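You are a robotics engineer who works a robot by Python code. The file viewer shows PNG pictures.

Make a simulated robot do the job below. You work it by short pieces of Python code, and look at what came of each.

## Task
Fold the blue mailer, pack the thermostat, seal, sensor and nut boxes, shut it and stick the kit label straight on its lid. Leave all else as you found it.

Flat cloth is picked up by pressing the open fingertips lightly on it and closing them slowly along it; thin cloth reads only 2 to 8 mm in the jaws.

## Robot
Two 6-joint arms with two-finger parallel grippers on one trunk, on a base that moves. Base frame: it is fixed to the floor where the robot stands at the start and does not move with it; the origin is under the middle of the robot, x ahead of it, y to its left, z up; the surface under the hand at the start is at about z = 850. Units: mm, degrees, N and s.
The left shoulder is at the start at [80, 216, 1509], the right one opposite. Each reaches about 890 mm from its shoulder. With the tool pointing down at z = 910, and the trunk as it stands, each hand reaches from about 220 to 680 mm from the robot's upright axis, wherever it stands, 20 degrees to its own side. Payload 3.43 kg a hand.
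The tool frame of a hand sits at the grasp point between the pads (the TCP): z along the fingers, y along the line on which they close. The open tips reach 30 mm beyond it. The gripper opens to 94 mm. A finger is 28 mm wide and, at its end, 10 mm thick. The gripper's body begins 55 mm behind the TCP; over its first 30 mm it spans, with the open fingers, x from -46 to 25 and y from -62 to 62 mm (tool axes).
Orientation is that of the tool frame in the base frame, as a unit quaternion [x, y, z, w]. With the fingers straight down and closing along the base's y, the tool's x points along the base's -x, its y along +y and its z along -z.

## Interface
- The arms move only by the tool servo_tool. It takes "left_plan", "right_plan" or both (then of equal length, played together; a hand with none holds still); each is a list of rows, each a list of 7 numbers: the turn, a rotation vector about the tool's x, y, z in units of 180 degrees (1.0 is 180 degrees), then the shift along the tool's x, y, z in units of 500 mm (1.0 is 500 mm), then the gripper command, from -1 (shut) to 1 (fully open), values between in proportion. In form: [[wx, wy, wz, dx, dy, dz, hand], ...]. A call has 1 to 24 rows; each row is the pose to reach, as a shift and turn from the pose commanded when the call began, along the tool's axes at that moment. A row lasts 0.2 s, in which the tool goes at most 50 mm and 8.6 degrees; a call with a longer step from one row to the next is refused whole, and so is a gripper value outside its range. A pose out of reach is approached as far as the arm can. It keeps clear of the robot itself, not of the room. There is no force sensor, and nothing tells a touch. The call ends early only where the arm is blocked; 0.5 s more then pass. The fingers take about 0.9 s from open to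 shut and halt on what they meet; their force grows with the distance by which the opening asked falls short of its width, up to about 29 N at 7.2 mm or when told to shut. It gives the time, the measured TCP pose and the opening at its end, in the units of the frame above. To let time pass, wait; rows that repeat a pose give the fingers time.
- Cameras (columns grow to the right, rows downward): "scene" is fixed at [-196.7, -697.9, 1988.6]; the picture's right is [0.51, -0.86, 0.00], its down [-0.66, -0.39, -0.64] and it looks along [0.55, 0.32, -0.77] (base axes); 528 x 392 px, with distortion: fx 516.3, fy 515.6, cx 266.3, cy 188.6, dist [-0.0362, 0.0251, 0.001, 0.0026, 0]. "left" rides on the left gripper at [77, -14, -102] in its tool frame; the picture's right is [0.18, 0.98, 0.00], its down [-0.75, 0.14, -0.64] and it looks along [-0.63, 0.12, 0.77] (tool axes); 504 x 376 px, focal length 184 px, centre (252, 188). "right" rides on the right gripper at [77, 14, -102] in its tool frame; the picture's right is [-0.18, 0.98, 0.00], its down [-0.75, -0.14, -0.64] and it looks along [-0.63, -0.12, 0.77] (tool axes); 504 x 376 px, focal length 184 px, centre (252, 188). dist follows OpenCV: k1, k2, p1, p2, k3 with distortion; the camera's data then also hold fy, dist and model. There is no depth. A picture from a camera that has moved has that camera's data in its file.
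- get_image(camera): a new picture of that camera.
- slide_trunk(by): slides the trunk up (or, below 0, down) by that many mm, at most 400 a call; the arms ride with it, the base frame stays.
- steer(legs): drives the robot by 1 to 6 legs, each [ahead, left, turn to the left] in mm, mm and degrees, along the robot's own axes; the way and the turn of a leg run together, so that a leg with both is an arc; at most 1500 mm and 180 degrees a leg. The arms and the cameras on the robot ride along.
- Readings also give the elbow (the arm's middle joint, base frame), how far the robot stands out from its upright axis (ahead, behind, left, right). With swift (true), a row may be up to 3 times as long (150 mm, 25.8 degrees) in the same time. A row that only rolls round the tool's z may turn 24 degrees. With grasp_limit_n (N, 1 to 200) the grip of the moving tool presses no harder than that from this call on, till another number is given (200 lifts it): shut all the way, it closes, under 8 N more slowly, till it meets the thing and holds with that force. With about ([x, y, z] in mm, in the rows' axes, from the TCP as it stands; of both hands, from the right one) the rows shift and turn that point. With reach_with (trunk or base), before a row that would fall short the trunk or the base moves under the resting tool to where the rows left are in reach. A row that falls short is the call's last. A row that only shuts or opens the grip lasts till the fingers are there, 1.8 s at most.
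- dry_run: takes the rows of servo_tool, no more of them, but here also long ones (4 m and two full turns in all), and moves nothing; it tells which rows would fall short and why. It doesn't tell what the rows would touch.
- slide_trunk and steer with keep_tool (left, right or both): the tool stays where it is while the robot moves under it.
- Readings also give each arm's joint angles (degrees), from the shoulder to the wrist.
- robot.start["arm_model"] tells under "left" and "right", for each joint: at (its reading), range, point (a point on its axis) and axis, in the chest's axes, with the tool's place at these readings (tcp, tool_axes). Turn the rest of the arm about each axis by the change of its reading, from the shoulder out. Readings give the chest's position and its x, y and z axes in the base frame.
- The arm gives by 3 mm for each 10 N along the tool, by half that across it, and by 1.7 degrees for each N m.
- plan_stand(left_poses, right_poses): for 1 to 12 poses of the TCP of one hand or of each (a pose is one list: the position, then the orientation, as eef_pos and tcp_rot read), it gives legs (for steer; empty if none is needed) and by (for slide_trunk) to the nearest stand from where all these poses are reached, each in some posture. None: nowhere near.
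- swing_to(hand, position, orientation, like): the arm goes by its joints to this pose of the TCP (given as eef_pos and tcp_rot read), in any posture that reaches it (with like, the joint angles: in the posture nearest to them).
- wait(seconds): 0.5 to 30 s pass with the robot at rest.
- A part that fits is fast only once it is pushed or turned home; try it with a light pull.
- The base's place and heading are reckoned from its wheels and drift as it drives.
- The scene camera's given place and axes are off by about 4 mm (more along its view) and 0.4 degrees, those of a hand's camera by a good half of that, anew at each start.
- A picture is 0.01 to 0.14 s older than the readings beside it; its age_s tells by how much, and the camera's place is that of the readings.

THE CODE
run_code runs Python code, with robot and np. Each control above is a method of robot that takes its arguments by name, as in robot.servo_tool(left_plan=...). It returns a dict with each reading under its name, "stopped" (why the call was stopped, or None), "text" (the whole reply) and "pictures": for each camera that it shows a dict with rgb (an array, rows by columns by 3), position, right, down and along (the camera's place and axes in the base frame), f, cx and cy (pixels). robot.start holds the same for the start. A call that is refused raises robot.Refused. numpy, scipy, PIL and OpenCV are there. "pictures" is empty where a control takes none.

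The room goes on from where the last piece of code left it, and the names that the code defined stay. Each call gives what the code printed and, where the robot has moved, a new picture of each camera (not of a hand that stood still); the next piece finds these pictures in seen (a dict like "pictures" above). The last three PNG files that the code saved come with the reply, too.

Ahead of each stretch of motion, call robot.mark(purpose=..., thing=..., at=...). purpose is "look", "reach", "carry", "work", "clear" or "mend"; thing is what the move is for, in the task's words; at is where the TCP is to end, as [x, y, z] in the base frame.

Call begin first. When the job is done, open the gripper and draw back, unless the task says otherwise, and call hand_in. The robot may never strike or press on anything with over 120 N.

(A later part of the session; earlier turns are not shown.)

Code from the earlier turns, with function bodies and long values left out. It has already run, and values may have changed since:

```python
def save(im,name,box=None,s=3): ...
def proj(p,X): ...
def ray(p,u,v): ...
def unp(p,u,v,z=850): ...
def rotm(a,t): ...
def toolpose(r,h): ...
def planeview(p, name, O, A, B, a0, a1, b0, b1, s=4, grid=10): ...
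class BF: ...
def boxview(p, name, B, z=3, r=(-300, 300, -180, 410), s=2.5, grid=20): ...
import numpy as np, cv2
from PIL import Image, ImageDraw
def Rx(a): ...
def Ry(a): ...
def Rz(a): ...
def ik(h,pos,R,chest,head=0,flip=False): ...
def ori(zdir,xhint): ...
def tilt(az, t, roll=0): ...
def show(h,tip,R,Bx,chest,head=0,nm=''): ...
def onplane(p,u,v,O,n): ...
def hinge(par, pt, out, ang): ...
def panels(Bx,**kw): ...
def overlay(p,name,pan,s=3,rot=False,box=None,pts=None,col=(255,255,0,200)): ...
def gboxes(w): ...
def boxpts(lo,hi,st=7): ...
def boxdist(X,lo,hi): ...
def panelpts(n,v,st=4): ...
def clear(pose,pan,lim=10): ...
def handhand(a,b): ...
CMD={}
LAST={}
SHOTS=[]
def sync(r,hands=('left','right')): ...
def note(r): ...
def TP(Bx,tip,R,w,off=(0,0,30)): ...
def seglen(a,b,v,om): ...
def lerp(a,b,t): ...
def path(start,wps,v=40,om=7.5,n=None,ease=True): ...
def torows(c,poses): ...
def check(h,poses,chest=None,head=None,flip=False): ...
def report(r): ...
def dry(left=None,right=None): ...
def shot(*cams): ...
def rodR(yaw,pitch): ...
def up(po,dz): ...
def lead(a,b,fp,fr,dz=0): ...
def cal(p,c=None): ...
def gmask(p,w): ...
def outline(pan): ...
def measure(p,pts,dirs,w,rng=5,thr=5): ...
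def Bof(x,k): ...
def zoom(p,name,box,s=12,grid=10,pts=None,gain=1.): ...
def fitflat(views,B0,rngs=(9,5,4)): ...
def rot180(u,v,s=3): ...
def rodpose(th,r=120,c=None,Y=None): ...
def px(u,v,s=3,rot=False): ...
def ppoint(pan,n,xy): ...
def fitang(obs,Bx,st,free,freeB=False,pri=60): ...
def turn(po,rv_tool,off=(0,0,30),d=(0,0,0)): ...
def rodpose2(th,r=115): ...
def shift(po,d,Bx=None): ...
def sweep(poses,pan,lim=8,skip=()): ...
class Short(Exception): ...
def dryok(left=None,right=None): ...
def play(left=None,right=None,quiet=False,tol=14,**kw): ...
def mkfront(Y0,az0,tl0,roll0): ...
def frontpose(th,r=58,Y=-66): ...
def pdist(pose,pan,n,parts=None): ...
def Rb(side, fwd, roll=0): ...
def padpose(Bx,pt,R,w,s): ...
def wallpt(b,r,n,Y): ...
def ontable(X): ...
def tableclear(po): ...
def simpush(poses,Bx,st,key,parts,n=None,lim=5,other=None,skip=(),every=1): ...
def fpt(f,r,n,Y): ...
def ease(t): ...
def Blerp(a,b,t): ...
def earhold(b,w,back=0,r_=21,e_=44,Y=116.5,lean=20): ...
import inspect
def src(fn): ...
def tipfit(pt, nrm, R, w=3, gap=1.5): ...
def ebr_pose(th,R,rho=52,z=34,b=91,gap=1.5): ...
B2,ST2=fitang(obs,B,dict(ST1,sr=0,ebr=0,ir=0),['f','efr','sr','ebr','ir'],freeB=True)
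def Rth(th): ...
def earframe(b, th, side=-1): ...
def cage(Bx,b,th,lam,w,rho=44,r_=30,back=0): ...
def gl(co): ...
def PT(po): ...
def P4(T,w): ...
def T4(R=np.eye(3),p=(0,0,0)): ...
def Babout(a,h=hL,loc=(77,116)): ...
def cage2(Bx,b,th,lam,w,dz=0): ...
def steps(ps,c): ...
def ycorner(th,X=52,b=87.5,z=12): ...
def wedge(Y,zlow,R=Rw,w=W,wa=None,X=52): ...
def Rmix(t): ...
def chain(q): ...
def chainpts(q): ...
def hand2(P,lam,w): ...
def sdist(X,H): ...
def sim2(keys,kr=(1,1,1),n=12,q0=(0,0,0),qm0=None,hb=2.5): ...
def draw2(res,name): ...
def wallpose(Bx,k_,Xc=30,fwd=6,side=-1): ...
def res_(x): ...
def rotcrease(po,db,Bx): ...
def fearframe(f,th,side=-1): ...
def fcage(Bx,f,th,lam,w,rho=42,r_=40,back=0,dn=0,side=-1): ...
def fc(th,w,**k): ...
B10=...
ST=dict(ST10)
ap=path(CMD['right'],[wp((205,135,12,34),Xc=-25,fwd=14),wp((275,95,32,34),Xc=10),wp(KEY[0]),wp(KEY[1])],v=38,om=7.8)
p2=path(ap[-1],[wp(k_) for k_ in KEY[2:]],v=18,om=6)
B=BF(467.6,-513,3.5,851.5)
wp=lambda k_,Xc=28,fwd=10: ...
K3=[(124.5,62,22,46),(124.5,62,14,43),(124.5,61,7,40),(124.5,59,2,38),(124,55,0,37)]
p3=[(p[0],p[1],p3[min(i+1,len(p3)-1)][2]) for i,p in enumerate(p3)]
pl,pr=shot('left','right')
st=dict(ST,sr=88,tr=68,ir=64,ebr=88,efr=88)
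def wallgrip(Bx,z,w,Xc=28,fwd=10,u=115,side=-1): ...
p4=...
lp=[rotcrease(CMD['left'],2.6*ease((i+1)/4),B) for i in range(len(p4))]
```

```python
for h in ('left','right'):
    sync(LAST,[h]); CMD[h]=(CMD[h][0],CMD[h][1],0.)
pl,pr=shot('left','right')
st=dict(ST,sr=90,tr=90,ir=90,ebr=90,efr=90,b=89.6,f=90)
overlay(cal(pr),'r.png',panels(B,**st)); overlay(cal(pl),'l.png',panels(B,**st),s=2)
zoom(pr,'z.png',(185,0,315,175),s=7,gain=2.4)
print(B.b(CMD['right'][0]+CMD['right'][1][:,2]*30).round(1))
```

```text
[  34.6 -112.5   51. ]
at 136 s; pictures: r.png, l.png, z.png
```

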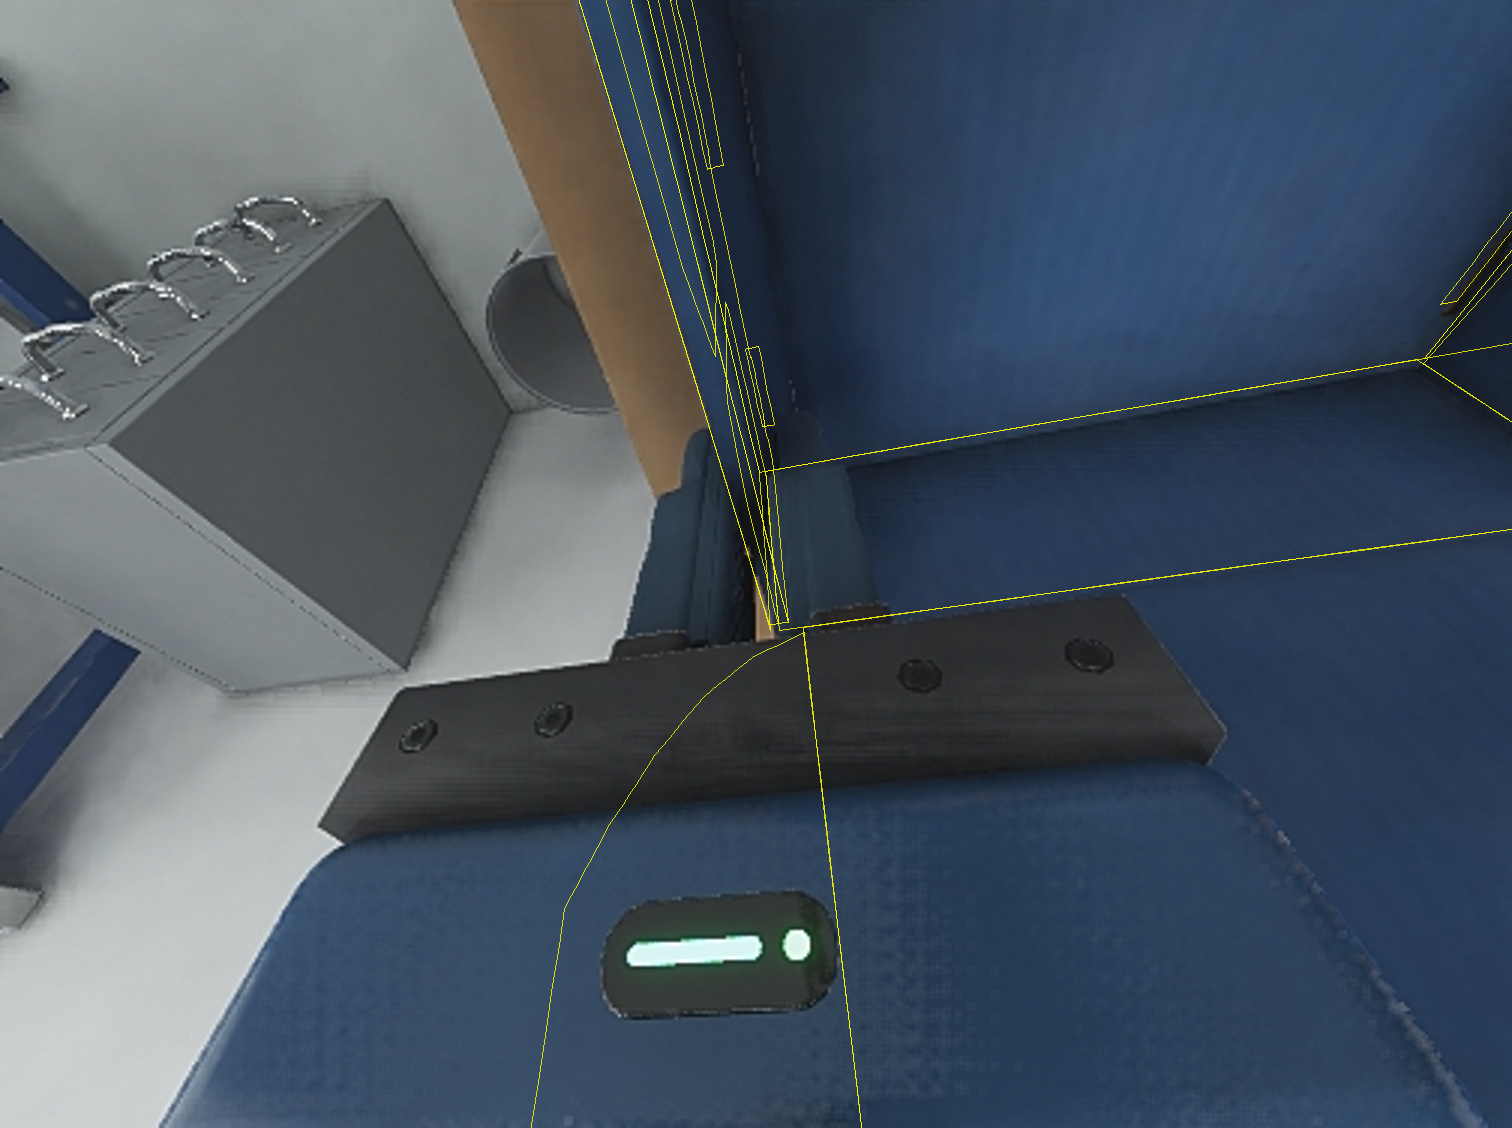

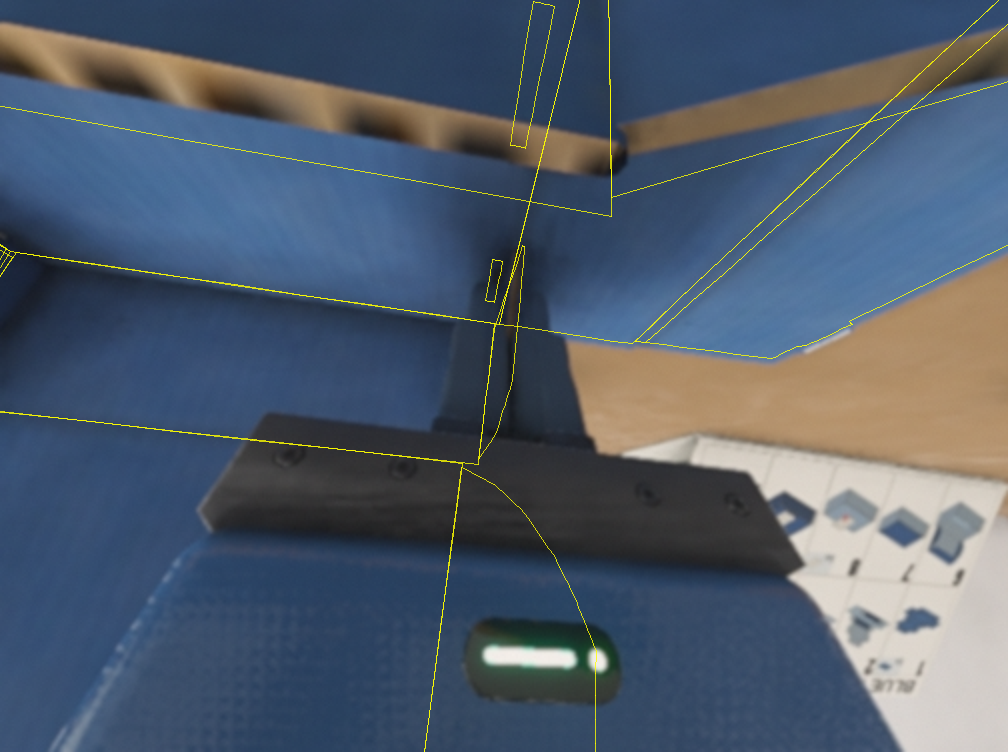

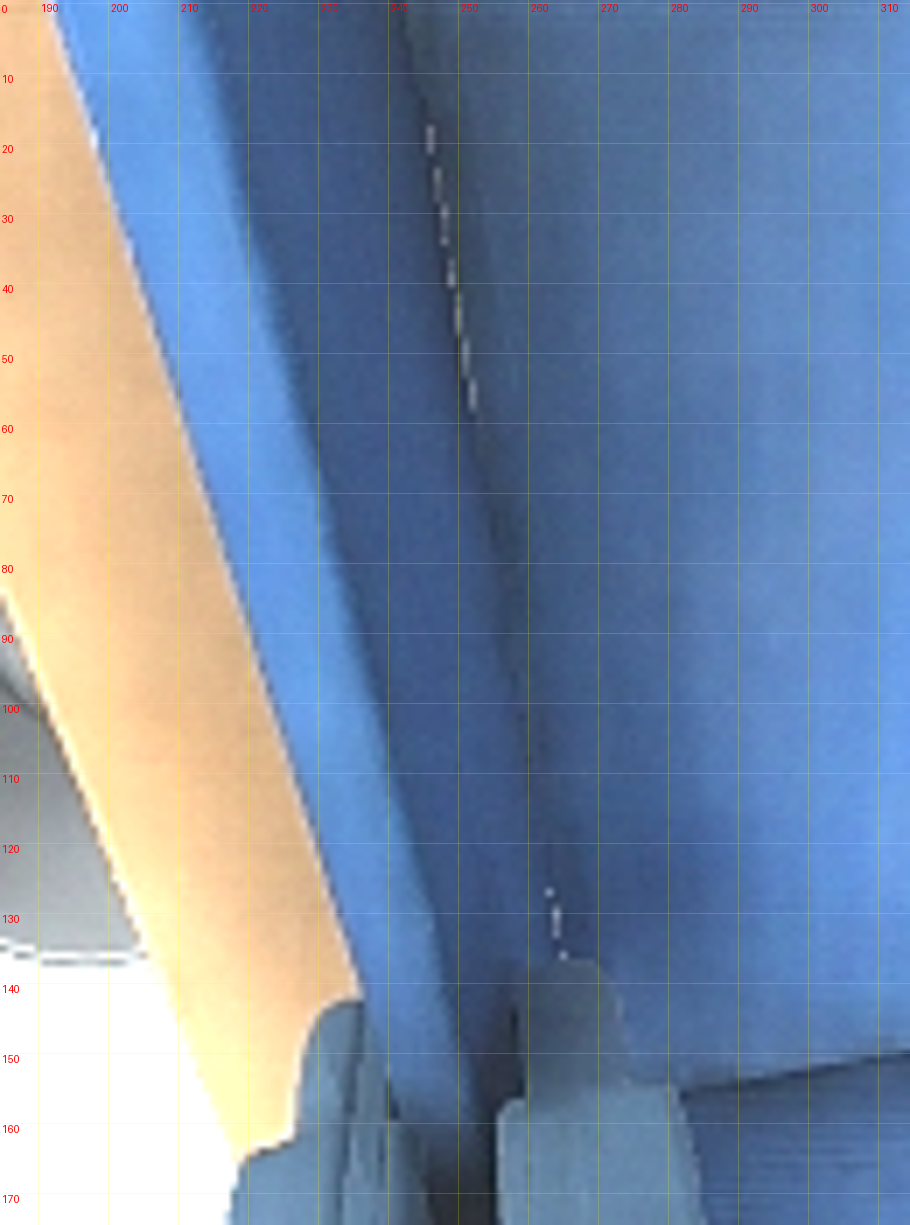

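```python
c=cal(pr)
def up_(c,uv,z): return B.b(unp(c,uv[0],uv[1],851.5+z)) if len(inspect.signature(unp).parameters)>=4 else B.b(unp(c,uv,851.5+z))
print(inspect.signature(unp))
for nm,uv,z in [('tab f0',(246,17),4),('tab f1',(252,58),4),('tab b0',(263,126),4),('top outer',(193,0),76),('top outer',(236,141),76),('top inner',(212,0),78),('top inner',(247,141),78),('slotL',(481.5,104.5),2.7),('cornerL',(472,123),2.7)]:
    print(nm,up_(c,uv,z).round(1))
zoom(pl,'z.png',(0,95,70,185),s=11,gain=2.6)
```

```text
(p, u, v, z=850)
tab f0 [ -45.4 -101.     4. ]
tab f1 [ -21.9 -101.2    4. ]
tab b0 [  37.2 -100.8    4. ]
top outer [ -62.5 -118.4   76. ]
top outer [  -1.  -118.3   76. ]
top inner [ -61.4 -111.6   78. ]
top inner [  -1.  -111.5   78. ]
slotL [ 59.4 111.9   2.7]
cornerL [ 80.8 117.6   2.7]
at 136 s; pictures: z.png
```

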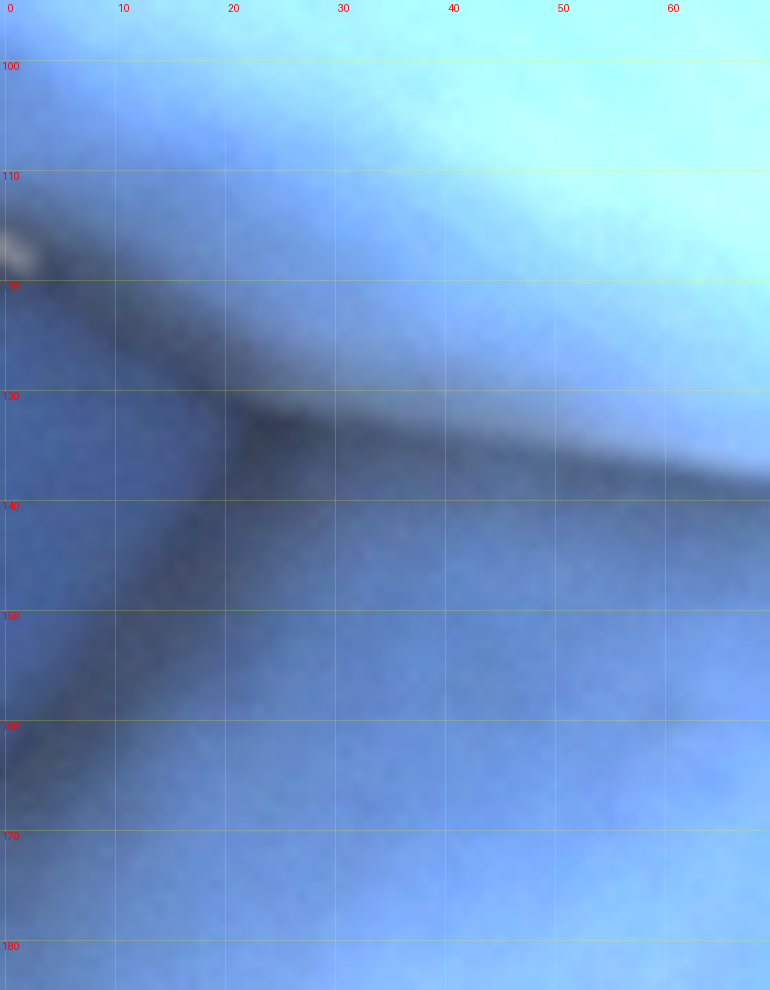

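```python
B=BF(472,-513,4.2,851.5); ST=dict(st,tr=70,ir=100,f=89)
print(B.b(CMD['right'][0]+CMD['right'][1][:,2]*30).round(1))
wg=lambda z,w,u,Xc=29: wallgrip(B,z,w,Xc=Xc,u=u)
p5=[wg(53,38,112.5),wg(53,38,108),wg(48,38,103),wg(36,38,102),wg(24,38,102),wg(19,36,102.5),wg(18,0,104),wg(18.5,0,109),wg(19,0,114),wg(19,0,114.5),wg(19,0,114.5)]
robot.mark(purpose='mend',thing='right side wall of the blue mailer',at=[float(v) for v in p5[-1][0]])
r=play(None,p5[:6],tol=8)
r=play(None,p5[6:],tol=8)
pl,pr=shot('left','right')
zoom(pr,'z.png',(185,0,315,175),s=7,gain=2.4); zoom(pl,'l.png',(0,95,70,185),s=9,gain=2.6)
```

```text
[  28.8 -112.6   51. ]
left tcp [ 480.3 -394.6  897.5] err [-1.4 -1.3 -1.8] rot err [-0.1  0.1 -0.1] w 6.6 q [-16. -15. 104.  -9. -62.  19.]
right tcp [ 500.7 -614.6  897.5] err [-2.5 -1.1 -2.5] rot err [-0.6 -0.2 -0.1] w 50.0 q [-23.   1.  93.  -4. -85.  19.]
t 137.5 chest [49.4, -541.4, 1474.3] stopped None
left tcp [ 480.5 -394.7  897.5] err [-1.2 -1.4 -1.8] rot err [-0.2  0.2 -0.1] w 6.6 q [-16. -15. 104.  -9. -62.  19.]
right tcp [ 501.3 -626.6  896.6] err [-2.8 -1.1 -3.4] rot err [-0.6 -0.2 -0.1] w 12.6 q [-21.   0.  94.  -4. -85.  17.]
t 138.9 chest [49.5, -541.5, 1474.3] stopped None
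at 139 s; pictures: scene, right, z.png, l.png
```

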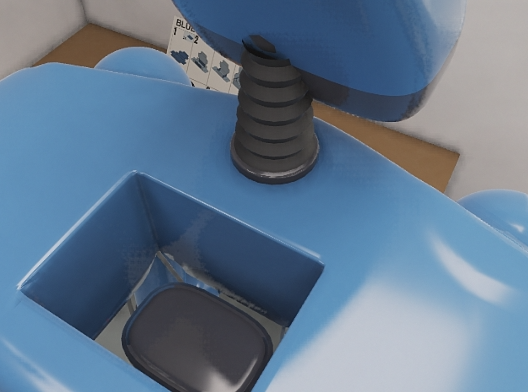

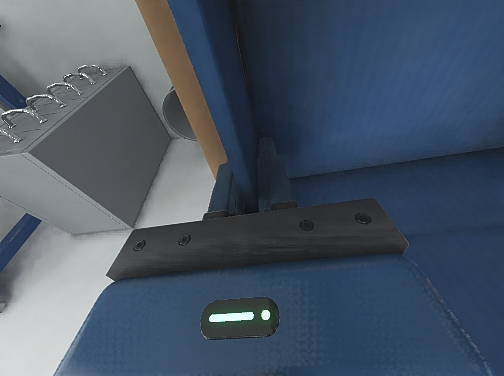

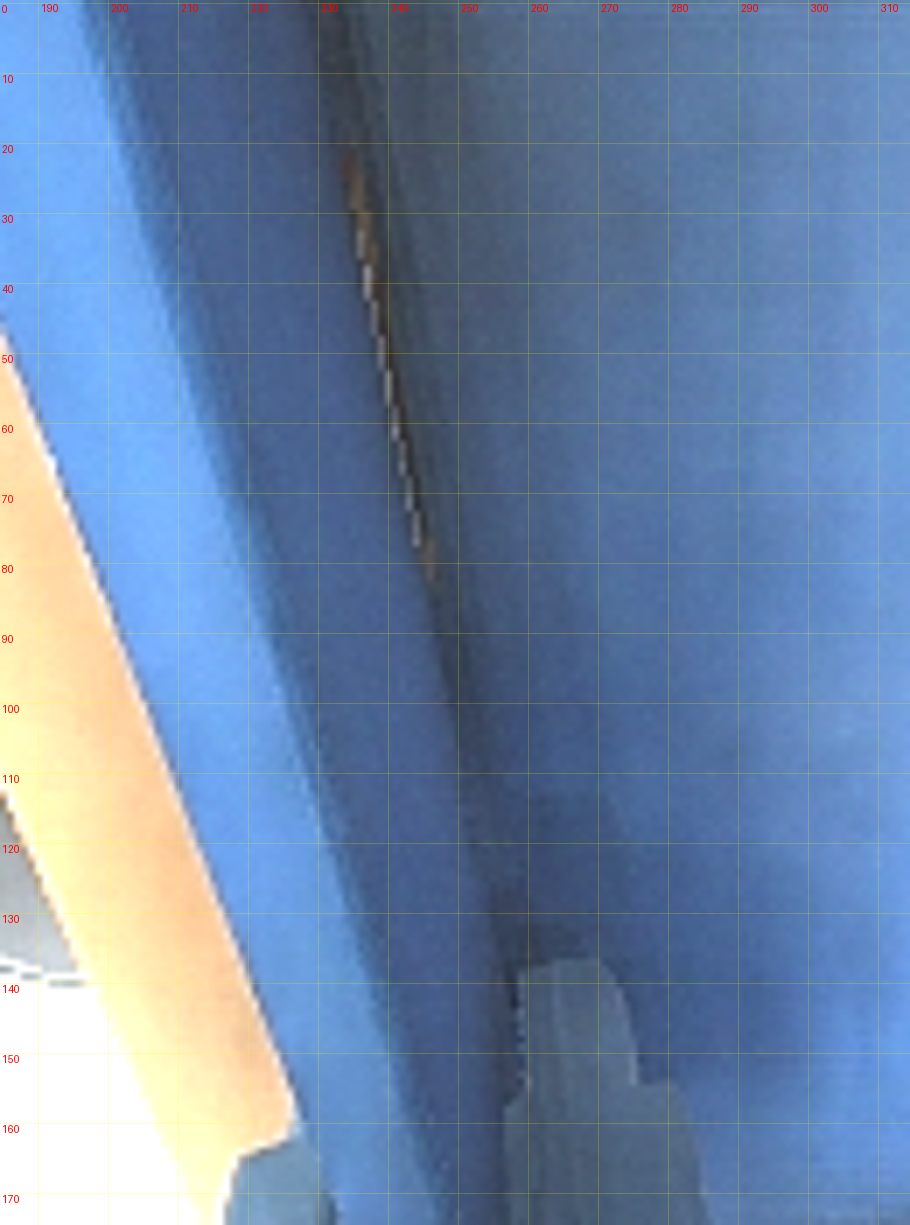

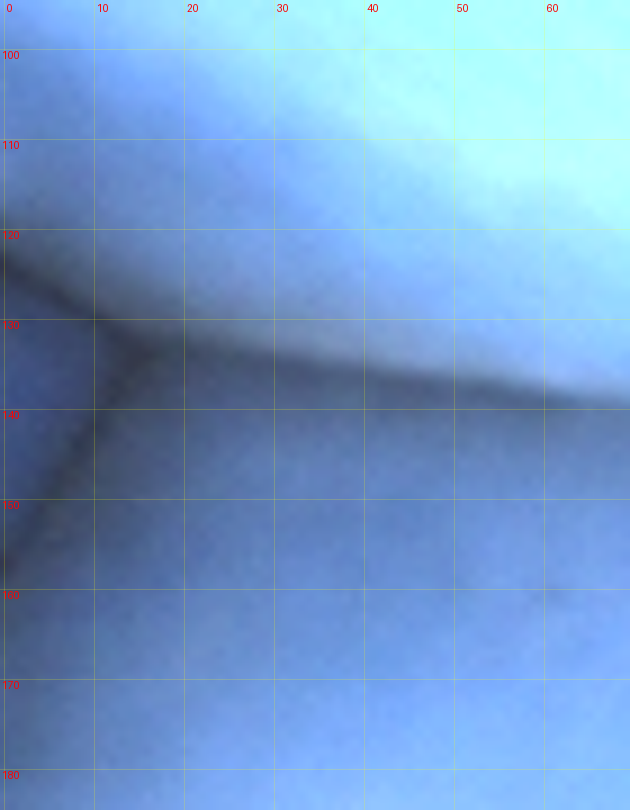

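```python
pr0=pr
for h in ('left','right'):
    sync(LAST,[h]); CMD[h]=(CMD[h][0],CMD[h][1],0.)
g0=CMD['right']
robot.mark(purpose='work',thing='right side wall of the blue mailer',at=[float(v) for v in up(g0,-7)[0]])
r=play(None,[g0,up(g0,-3),up(g0,-7),up(g0,-7)],tol=10,grasp_limit_n=8)
pr1=shot('right')
g1=toolpose(r,'right'); g1=(g0[0]+[0,0,g1[0][2]-g0[0][2]],g0[1],24.)
r=play(None,[g1,g1,g1],tol=10)
pl,pr=shot('left','right')
a=[zoom(p,None,(215,0,285,175),s=6,gain=2.6) for p in (pr0,pr1,pr)]
im=Image.new('RGB',(sum(x.width for x in a),a[0].height)); [im.paste(x,(i*a[0].width,0)) for i,x in enumerate(a)]; im.save('z.png')
```

```text
left tcp [ 480.3 -395.   897.4] err [-0.2 -0.3 -0.1] rot err [ 0.3  0.  -0.1] w 6.6 q [-16. -14. 104.  -9. -62.  19.]
right tcp [ 501.4 -626.7  896.6] err [ 0.1 -0.1  7. ] rot err [0.4 0.3 0. ] w 13.2 q [-21.   1.  93.  -3. -84.  17.]
t 139.7 chest [48.0, -542.0, 1475.8] stopped None
left tcp [ 480.2 -394.8  897.4] err [-0.3 -0.1 -0.1] rot err [ 0.  -0.1 -0.1] w 6.6 q [-16. -15. 104.  -9. -62.  19.]
right tcp [ 502.1 -625.5  898.1] err [0.8 1.1 1.5] rot err [0.4 0.3 0. ] w 24.0 q [-21.   1.  94.  -3. -85.  17.]
t 140.4 chest [50.2, -541.6, 1474.7] stopped None
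at 140 s; pictures: scene, right, z.png
```

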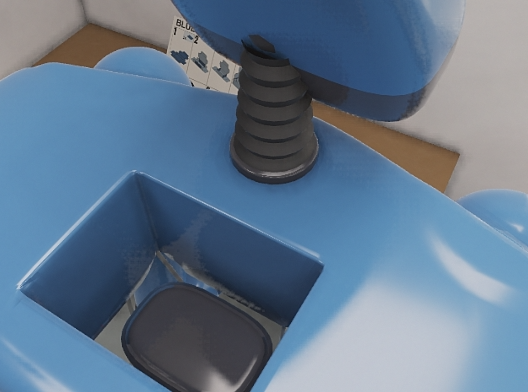

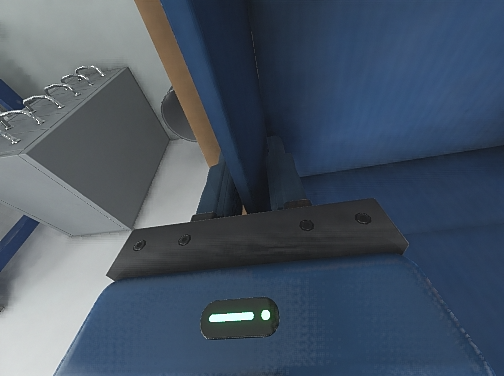

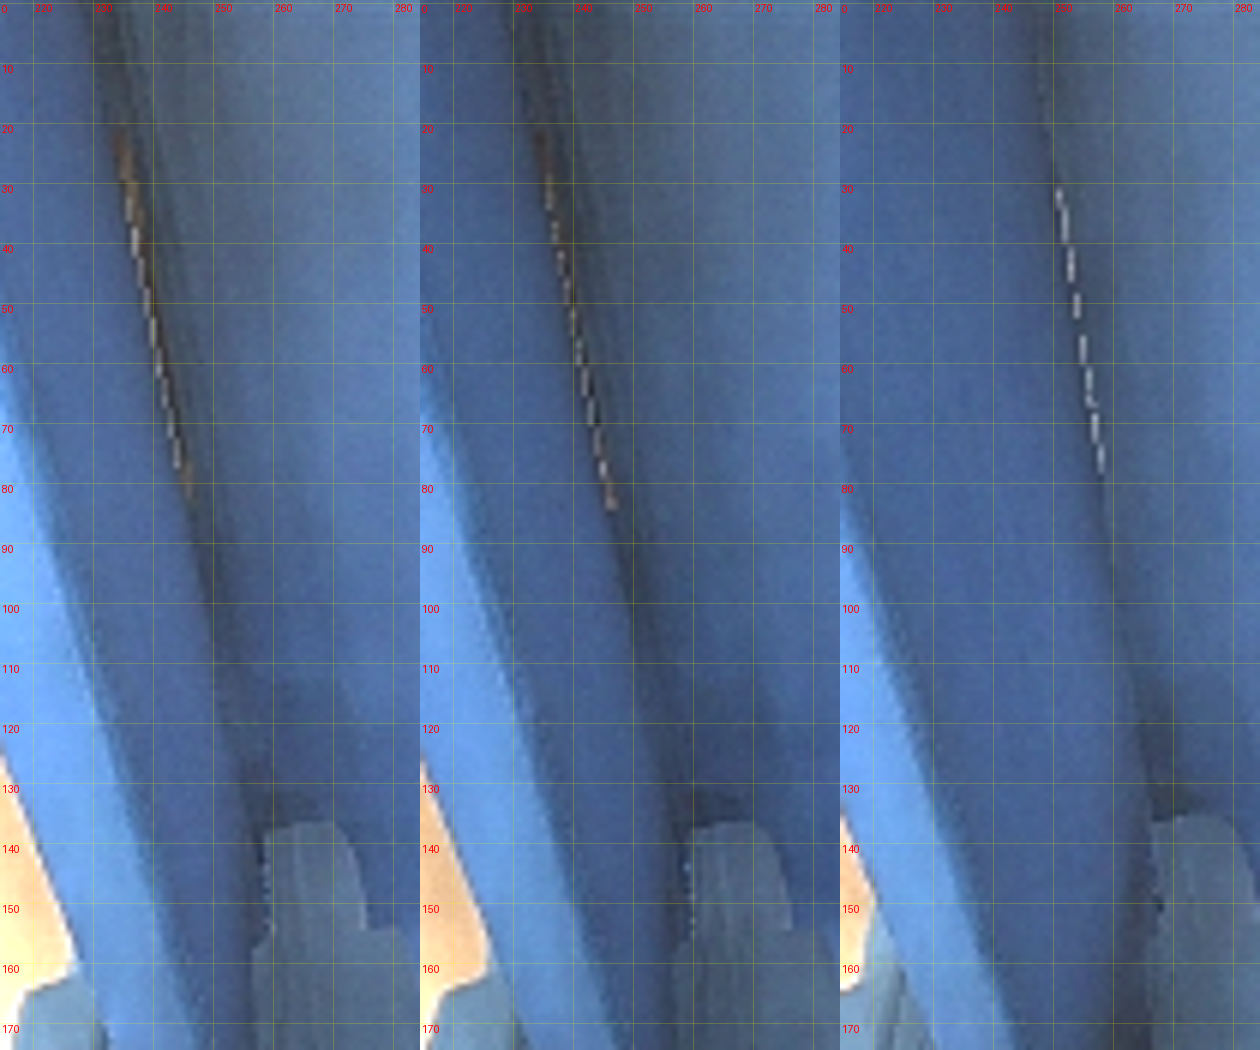

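```python
sync(LAST,['right']); CMD['right']=(CMD['right'][0],CMD['right'][1],24.)
print(B.b(CMD['right'][0]+CMD['right'][1][:,2]*30).round(1))
def wg2(z,w,fwd,Xc=28,u=115.3): return wallgrip(B,z,w,Xc=Xc,u=u,fwd=fwd)
p6=[wg2(18.5,24,16),wg2(20,24,23),wg2(20.5,24,29),wg2(20.5,0,29)]
print(sweep(p6,panels(B,**dict(ST,tr=65,ir=115,f=88)),16),handhand(p6[-1],CMD['left']))
r=play(None,p6,tol=8,grasp_limit_n=200)
pl,pr=shot('left','right'); pr0=pr
save(np.clip(pr['rgb']*1.8,0,255).astype(np.uint8),'r.png')
```

```text
[  27.  -114.5   17.1]
{'f+/base': (11.3, 2), 'f-/base': (11.3, 3), 'g+/efr': (-0.5, 3), 'g-/efr': (-1.9, 3), 'f+/ebr': (-0.5, 3), 'f-/ebr': (-1.9, 3), 'g+/ebr': (-0.5, 3), 'g-/ebr': (-1.9, 3), 'f+/sr': (2.0, 3), 'f-/sr': (-4.4, 3), 'g+/sr': (2.0, 3), 'g-/sr': (-4.4, 3), 'body/sr': (5.3, 2), 'g+/tr': (-3.4, 3), 'g-/tr': (-4.4, 3), 'body/tr': (2.8, 2), 'f+/ir': (-3.4, 3), 'f-/ir': (1.0, 3), 'g+/ir': (-3.4, 3), 'g-/ir': (1.0, 3), 'body/ir': (2.8, 2), 'f-/efr': (8.6, 3), 'body/efr': (9.5, 2), 'cam/f': (13.4, 2), 'f+/efr': (8.7, 3), 'cam/efr': (15.2, 2), 'cam/sr': (14.2, 2), 'cam/tr': (13.7, 2), 'cam/ir': (13.7, 2)} (105.3, 'body2/body2')
left tcp [ 480.4 -394.8  897.3] err [-0.1 -0.1 -0.2] rot err [ 0.  -0.3 -0.1] w 6.6 q [-16. -15. 104.  -9. -62.  19.]
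right tcp [ 493.3 -627.1  897.9] err [-0.6 -0.1 -0.3] rot err [-0.2  0.3  0.5] w 12.5 q [-25. -10. 101. -11. -64.  23.]
t 141.9 chest [49.5, -542.1, 1475.6] stopped None
at 142 s; pictures: scene, right, r.png
```

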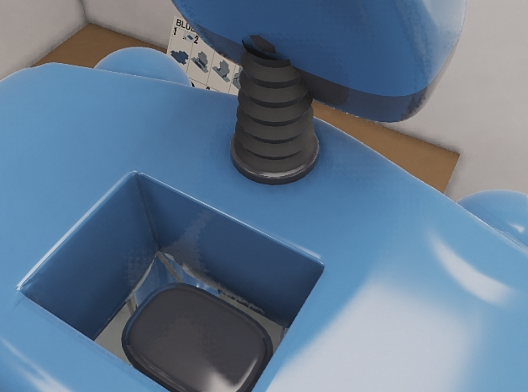

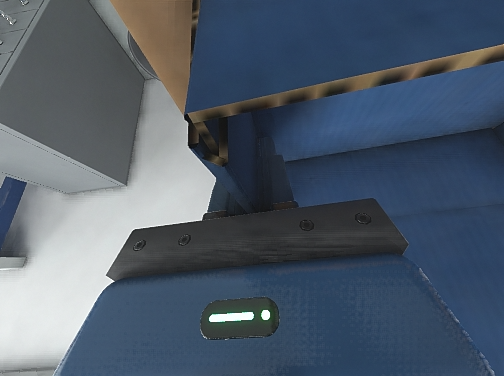

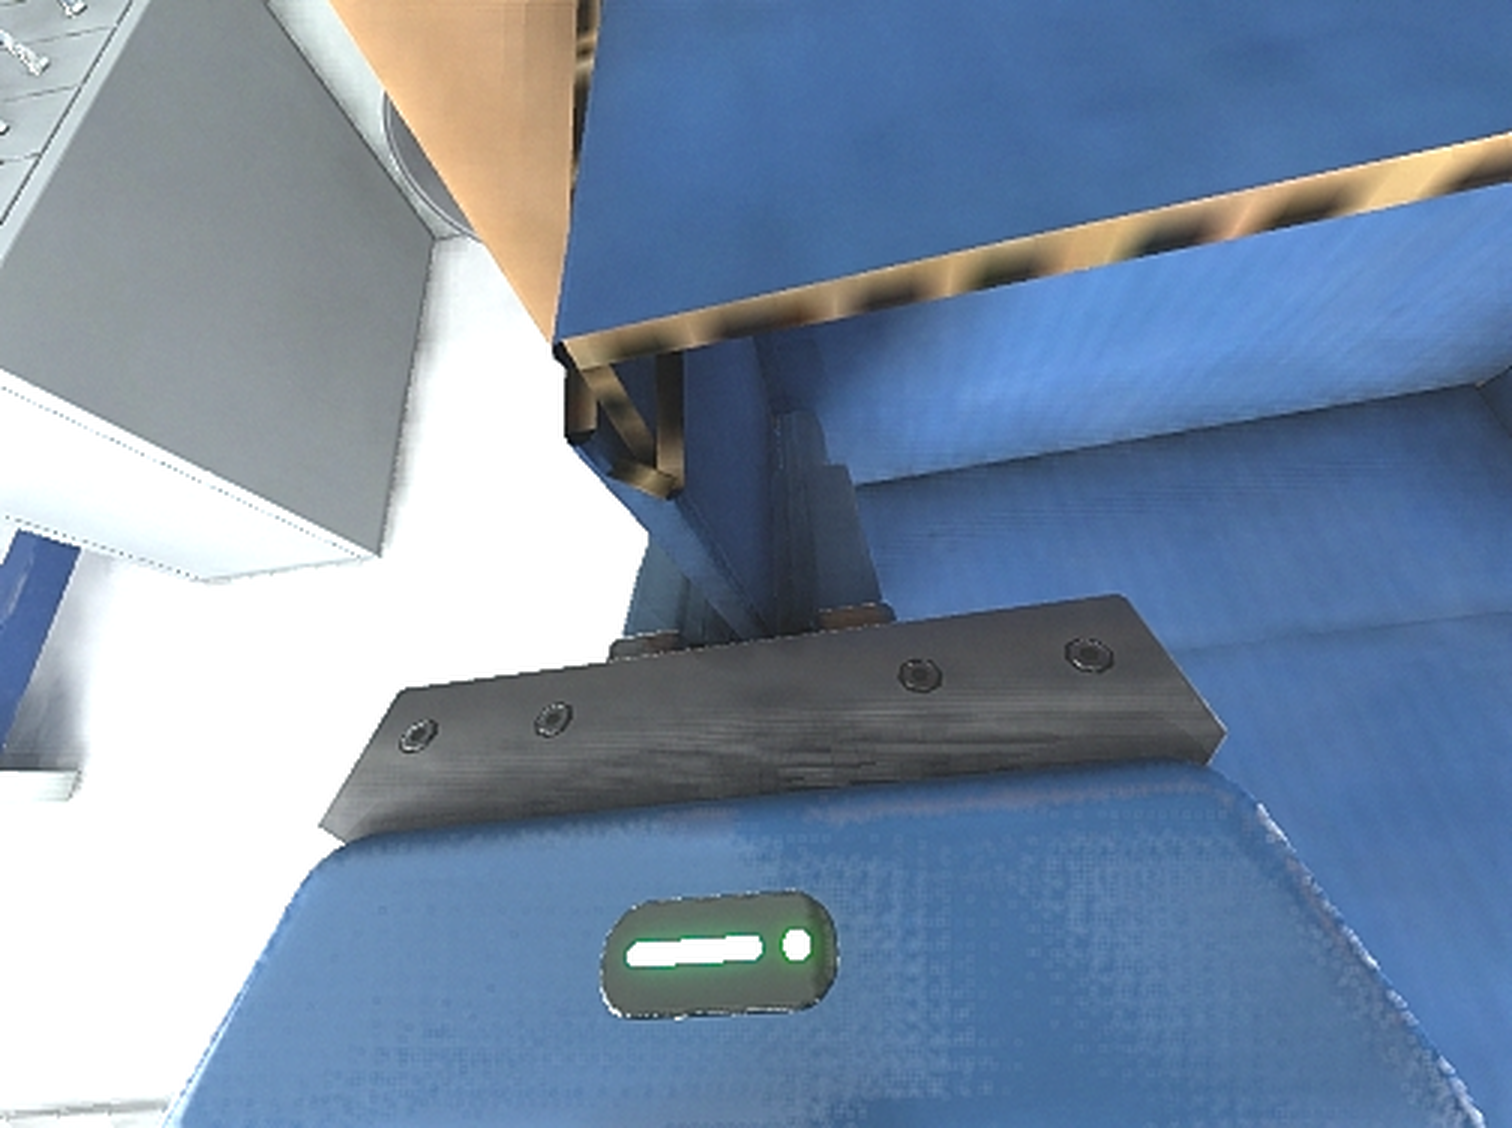

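```python
g0=CMD['right']
robot.mark(purpose='work',thing='right side wall of the blue mailer',at=[float(v) for v in up(g0,-10)[0]])
r=play(None,[g0,up(g0,-3),up(g0,-7),up(g0,-10),up(g0,-10)],tol=12,grasp_limit_n=3)
pr1=shot('right')
def multi(ps,box,s,gain,name='z.png'):
    a=[zoom(p,None,box,s=s,gain=gain) for p in ps]
    im=Image.new('RGB',(sum(x.width for x in a),a[0].height)); [im.paste(x,(i*a[0].width,0)) for i,x in enumerate(a)]; im.save(name)
multi([pr0,pr1],(170,95,290,215),6,2.4)
print(B.b(toolpose(r,'right')[0]+toolpose(r,'right')[1][:,2]*30).round(1))
```

```text
left tcp [ 480.3 -394.8  897.3] err [-0.2 -0.1 -0.2] rot err [ 0.  -0.3 -0.1] w 6.6 q [-16. -15. 104.  -9. -62.  19.]
right tcp [ 493.7 -627.8  894.2] err [-0.2 -0.8  6. ] rot err [0.1 0.2 0.1] w 14.8 q [-25. -10.  99. -11. -63.  23.]
t 143.0 chest [48.0, -542.7, 1475.9] stopped None
[  27.7 -116.    16.4]
at 143 s; pictures: scene, right, z.png
```

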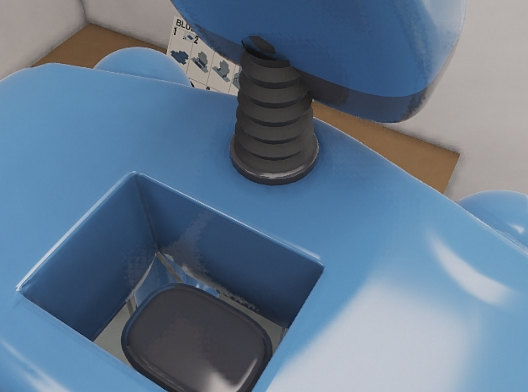

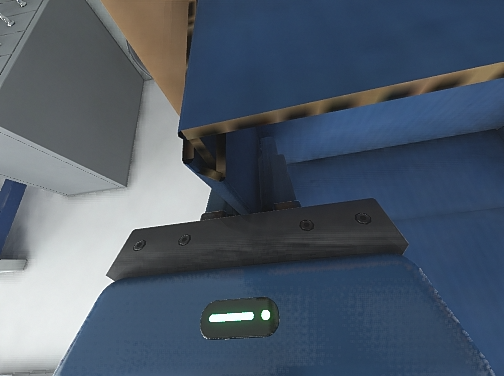

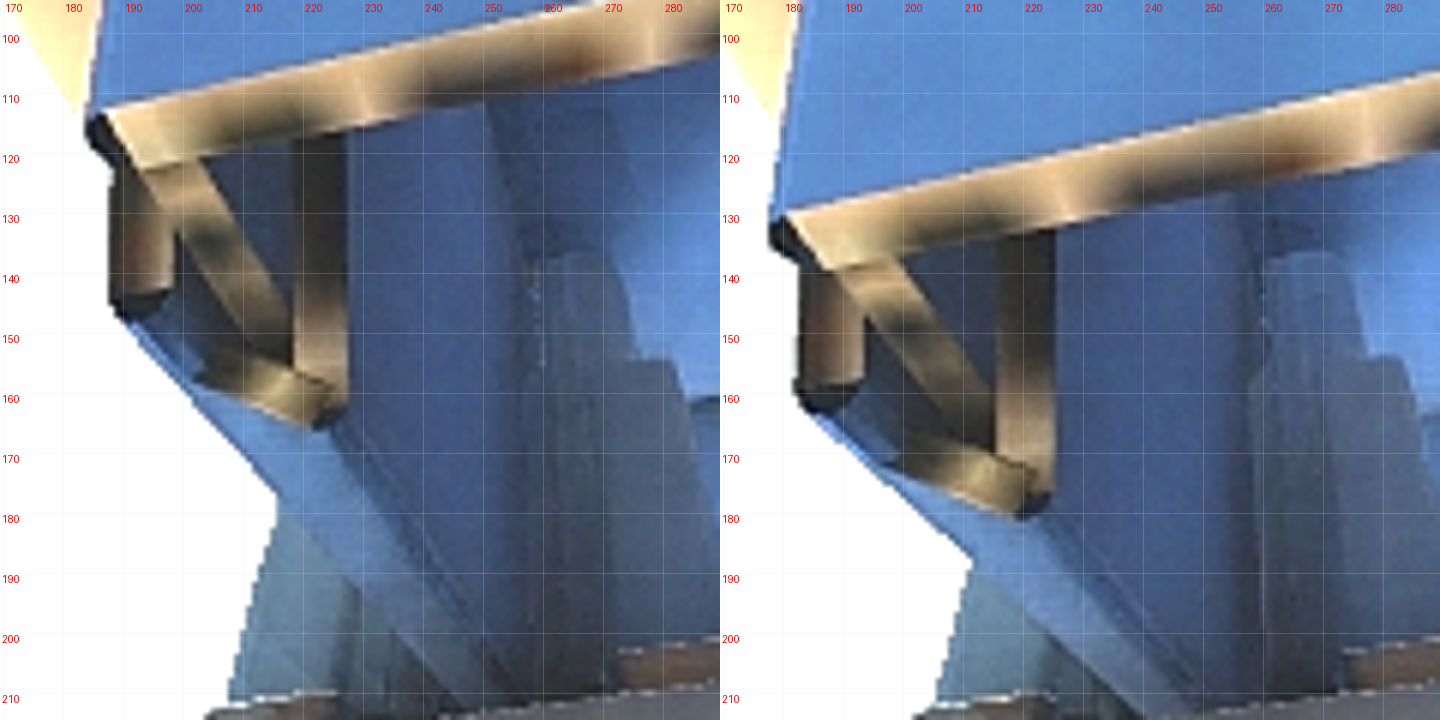

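```python
g1=CMD['right']
r=play(None,[g1,g1,g1],tol=12,grasp_limit_n=200)
pr2=shot('right'); print(B.b(toolpose(r,'right')[0]+toolpose(r,'right')[1][:,2]*30).round(1))
multi([pr1,pr2],(170,95,290,215),6,2.4)
```

```text
left tcp [ 480.1 -394.9  897.2] err [-0.4 -0.2 -0.3] rot err [ 0.  -0.3 -0.1] w 6.6 q [-16. -15. 104.  -9. -62.  19.]
right tcp [ 493.7 -628.1  893.9] err [-0.2 -1.1  5.7] rot err [-0.2  0.3  0.5] w 12.8 q [-24. -10.  99. -11. -63.  23.]
t 144.3 chest [47.7, -543.1, 1475.8] stopped None
[  27.6 -116.3   16.1]
at 144 s; pictures: scene, z.png
```

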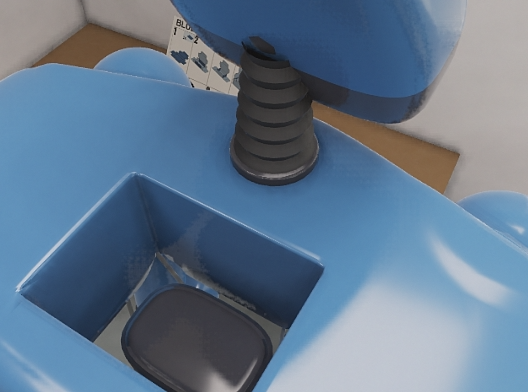

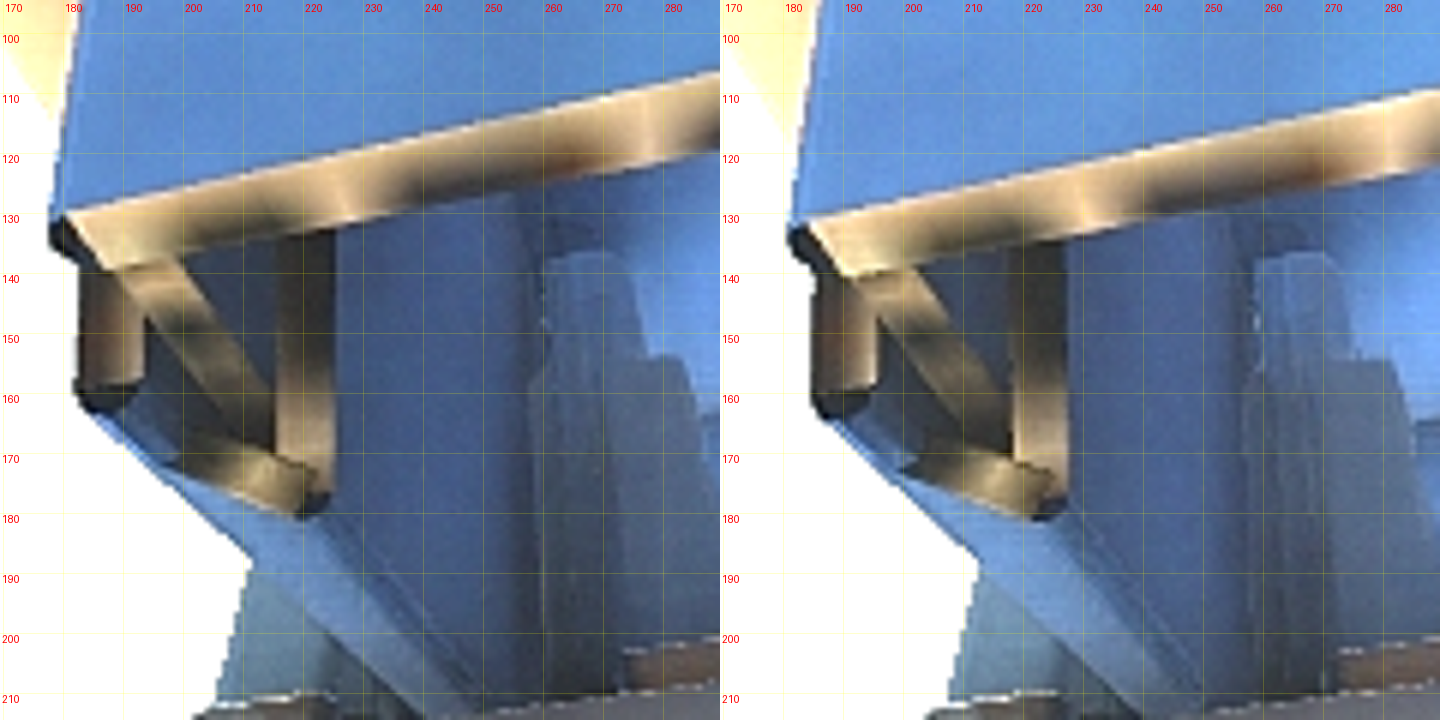

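```python
g2=up(g1,-3)
r=play(None,[g1,g2,g2,g2],tol=13,grasp_limit_n=6)
pr3=shot('right'); print(B.b(toolpose(r,'right')[0]+toolpose(r,'right')[1][:,2]*30).round(1))
multi([pr2,pr3],(170,95,290,215),6,2.4)
```

```text
left tcp [ 480.1 -394.9  897.2] err [-0.4 -0.2 -0.3] rot err [ 0.  -0.3 -0.1] w 6.6 q [-16. -14. 104.  -9. -62.  19.]
right tcp [ 493.7 -628.   893.7] err [-0.2 -1.   8.5] rot err [-0.3  0.3  0.5] w 13.4 q [-24. -10.  99. -11. -63.  23.]
t 145.2 chest [48.1, -541.9, 1474.8] stopped None
[  27.6 -116.3   15.9]
at 145 s; pictures: scene, z.png
```

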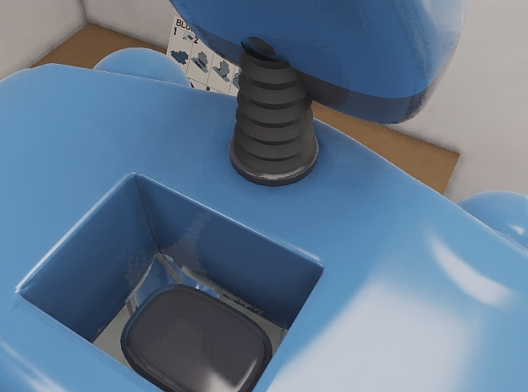

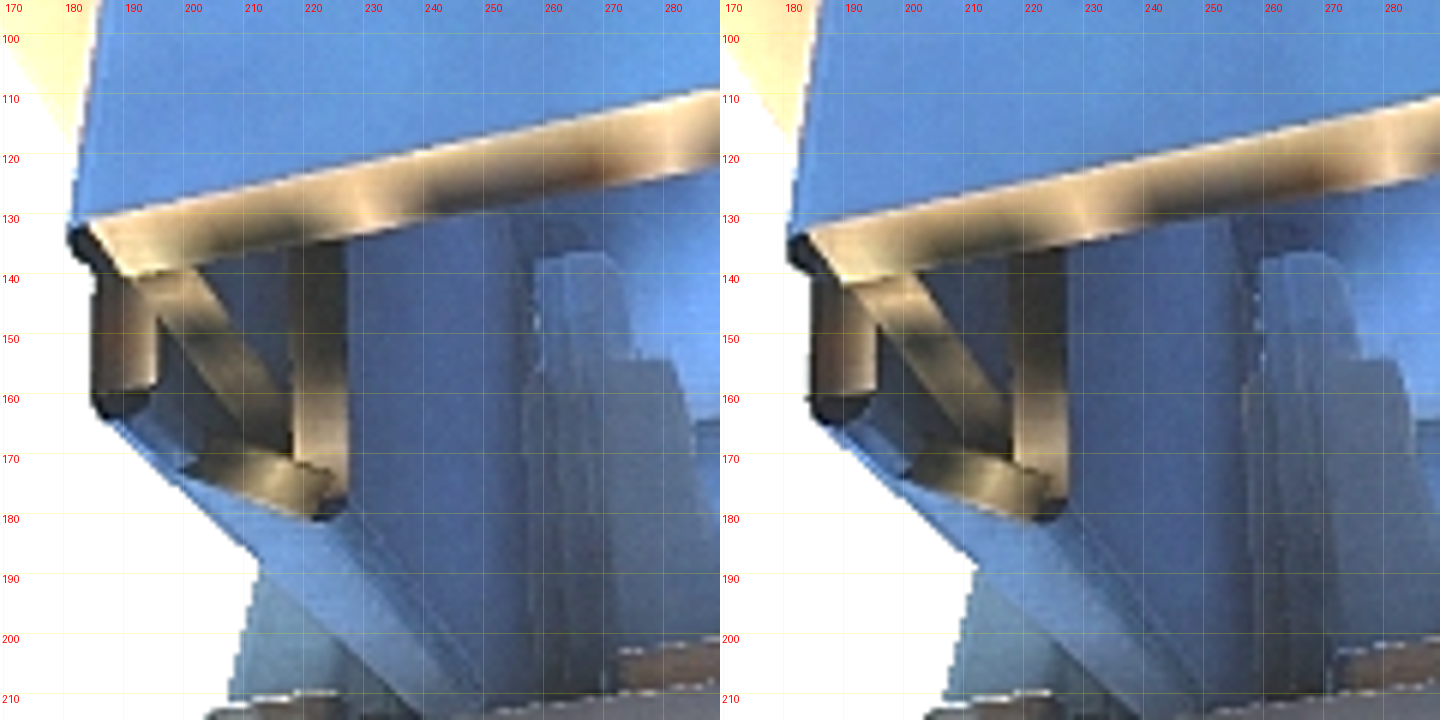

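```python
c=cal(pr3)
def onX(c,uv,X):
    d=ray(c,*uv); o=B.b(c['position']); d=B.R.T@np.array(d); return o+d*(X-o[0])/d[0]
zoom(pr3,'z.png',(175,120,245,195),s=14,gain=2.6,grid=5)
print(B.b(c['position']).round(1))
for dX in (0,-1.5,1.5):
    print(dX,[onX(c,uv,X+dX).round(1) for uv,X in [((189.5,160),-77),((203,170),-73.5),((222,176.5),-73.5),((222.5,176),-73.5)]])
```

```text
[-104.5 -104.3   96.6]
0 [array([ -77. , -118.5,   78.5]), array([ -73.5, -117.4,   79. ]), array([ -73.5, -113.6,   81.1]), array([ -73.5, -113.5,   81. ])]
-1.5 [array([ -78.5, -117.7,   79.5]), array([ -75. , -116.8,   79.9]), array([ -75. , -113.1,   81.8]), array([ -75. , -113. ,   81.7])]
1.5 [array([ -75.5, -119.3,   77.5]), array([ -72. , -118. ,   78.2]), array([ -72. , -114. ,   80.3]), array([ -72. , -113.9,   80.2])]
at 145 s; pictures: z.png
```

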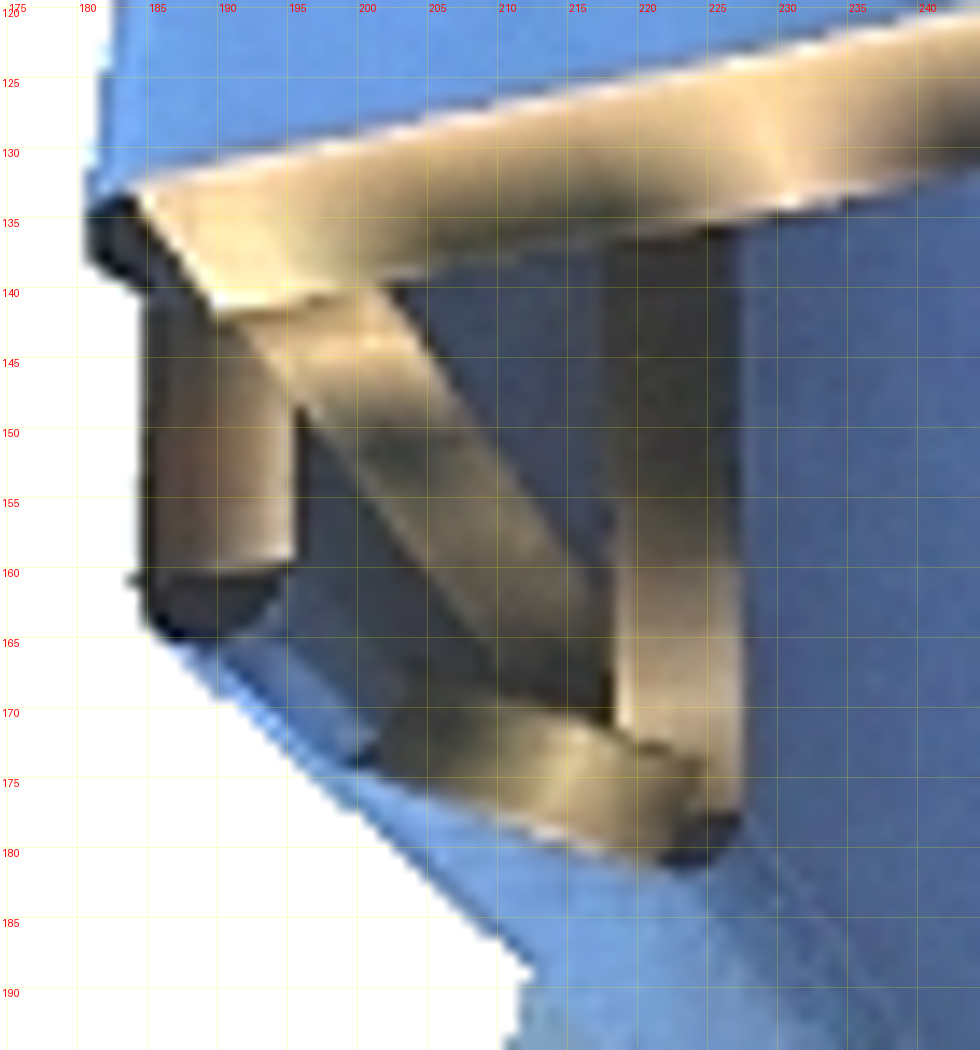

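```python
print(LAST['text'][-200:])
for i,s in enumerate(SHOTS[-32:]): print(len(SHOTS)-32+i,s['cam'],np.round(s['position']),end=' | ')
```

```text
x, y, heading: [53.4, -544.3, 0.2]
stands out: [471.0, 349.0, 335.0, 329.0]
chest position: [48.1, -541.9, 1474.8]
chest axes: [[1.0, 0.0033, 0.0015], [-0.0033, 1.0, 0.0005], [-0.0015, -0.0005, 1.0]]
68 left [ 371. -412.  966.] | 69 right [ 395. -558.  977.] | 70 right [ 407. -547.  967.] | 71 left [ 372. -410.  967.] | 72 right [ 388. -602. 1051.] | 73 left [ 373. -411.  969.] | 74 right [ 462. -829.  987.] | 75 left [ 372. -410.  967.] | 76 right [ 441. -680. 1040.] | 77 left [ 369. -411.  960.] | 78 right [ 420. -612. 1037.] | 79 left [ 368. -411.  959.] | 80 right [ 363. -614. 1109.] | 81 right [ 353. -591. 1009.] | 82 left [ 368. -410.  959.] | 83 right [ 299. -626. 1102.] | 84 left [ 368. -410.  959.] | 85 right [ 407. -673. 1030.] | 86 left [ 368. -410.  959.] | 87 right [ 404. -609. 1024.] | 88 left [ 365. -410.  950.] | 89 right [ 409. -615. 1019.] | 90 left [ 367. -410.  950.] | 91 right [ 408. -616.  984.] | 92 right [ 410. -618.  983.] | 93 left [ 366. -410.  950.] | 94 right [ 409. -617.  985.] | 95 left [ 366. -410.  950.] | 96 right [ 376. -623.  950.] | 97 right [ 378. -621.  945.] | 98 right [ 378. -623.  946.] | 99 right [ 378. -622.  946.] |
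at 145 s; pictures: none, as the robot has not moved
```

```python
def rect(p,Bx,X0,X1,Y0,Y1,z,s=14,gain=2.):
    Ys=np.arange(Y1,Y0,-1/s); Xs=np.arange(X1,X0,-1/s); YY,XX=np.meshgrid(Ys,Xs)
    Pw=np.stack([XX,YY,np.full_like(XX,z)],-1).reshape(-1,3)@Bx.R.T+Bx.w([0,0,0])
    uv=proj(cal(p),Pw).reshape(*XX.shape,2).astype(np.float32)
    im=cv2.remap(p['rgb'],uv[...,0],uv[...,1],cv2.INTER_CUBIC); a=Image.fromarray(np.clip(im*gain,0,255).astype(np.uint8)); d=ImageDraw.Draw(a,'RGBA')
    for y in range(int(np.ceil(Y0/2)*2),int(Y1),2):
        d.line([((Y1-y)*s,0),((Y1-y)*s,14 if y%10 else 30)],fill=(255,255,0,255))
        if y%10==0: d.text(((Y1-y)*s+2,16),str(y),fill=(255,255,0))
    return a
def hcat(a,name):
    im=Image.new('RGB',(sum(x.width+6 for x in a),max(x.height for x in a))); o=0
    for x in a: im.paste(x,(o,0)); o+=x.width+6
    im.save(name)
a=[rect(SHOTS[86],B10,-62,-15,100,126,2.5,gain=2.2),rect(SHOTS[91],B,-65,-15,-124,-98,2.5,gain=3.2),rect(SHOTS[92],B,-65,-15,-124,-98,2.5,gain=3.2)]
iz=[i for i,s in enumerate(SHOTS) if s['cam']=='right'][-22:]
a.append(rect(SHOTS[66] if SHOTS[66]['cam']=='right' else SHOTS[65],B2,20,62,-126,-100,2.5,gain=2.))
hcat(a,'z.png')
```

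```text
at 145 s; pictures: z.png
```

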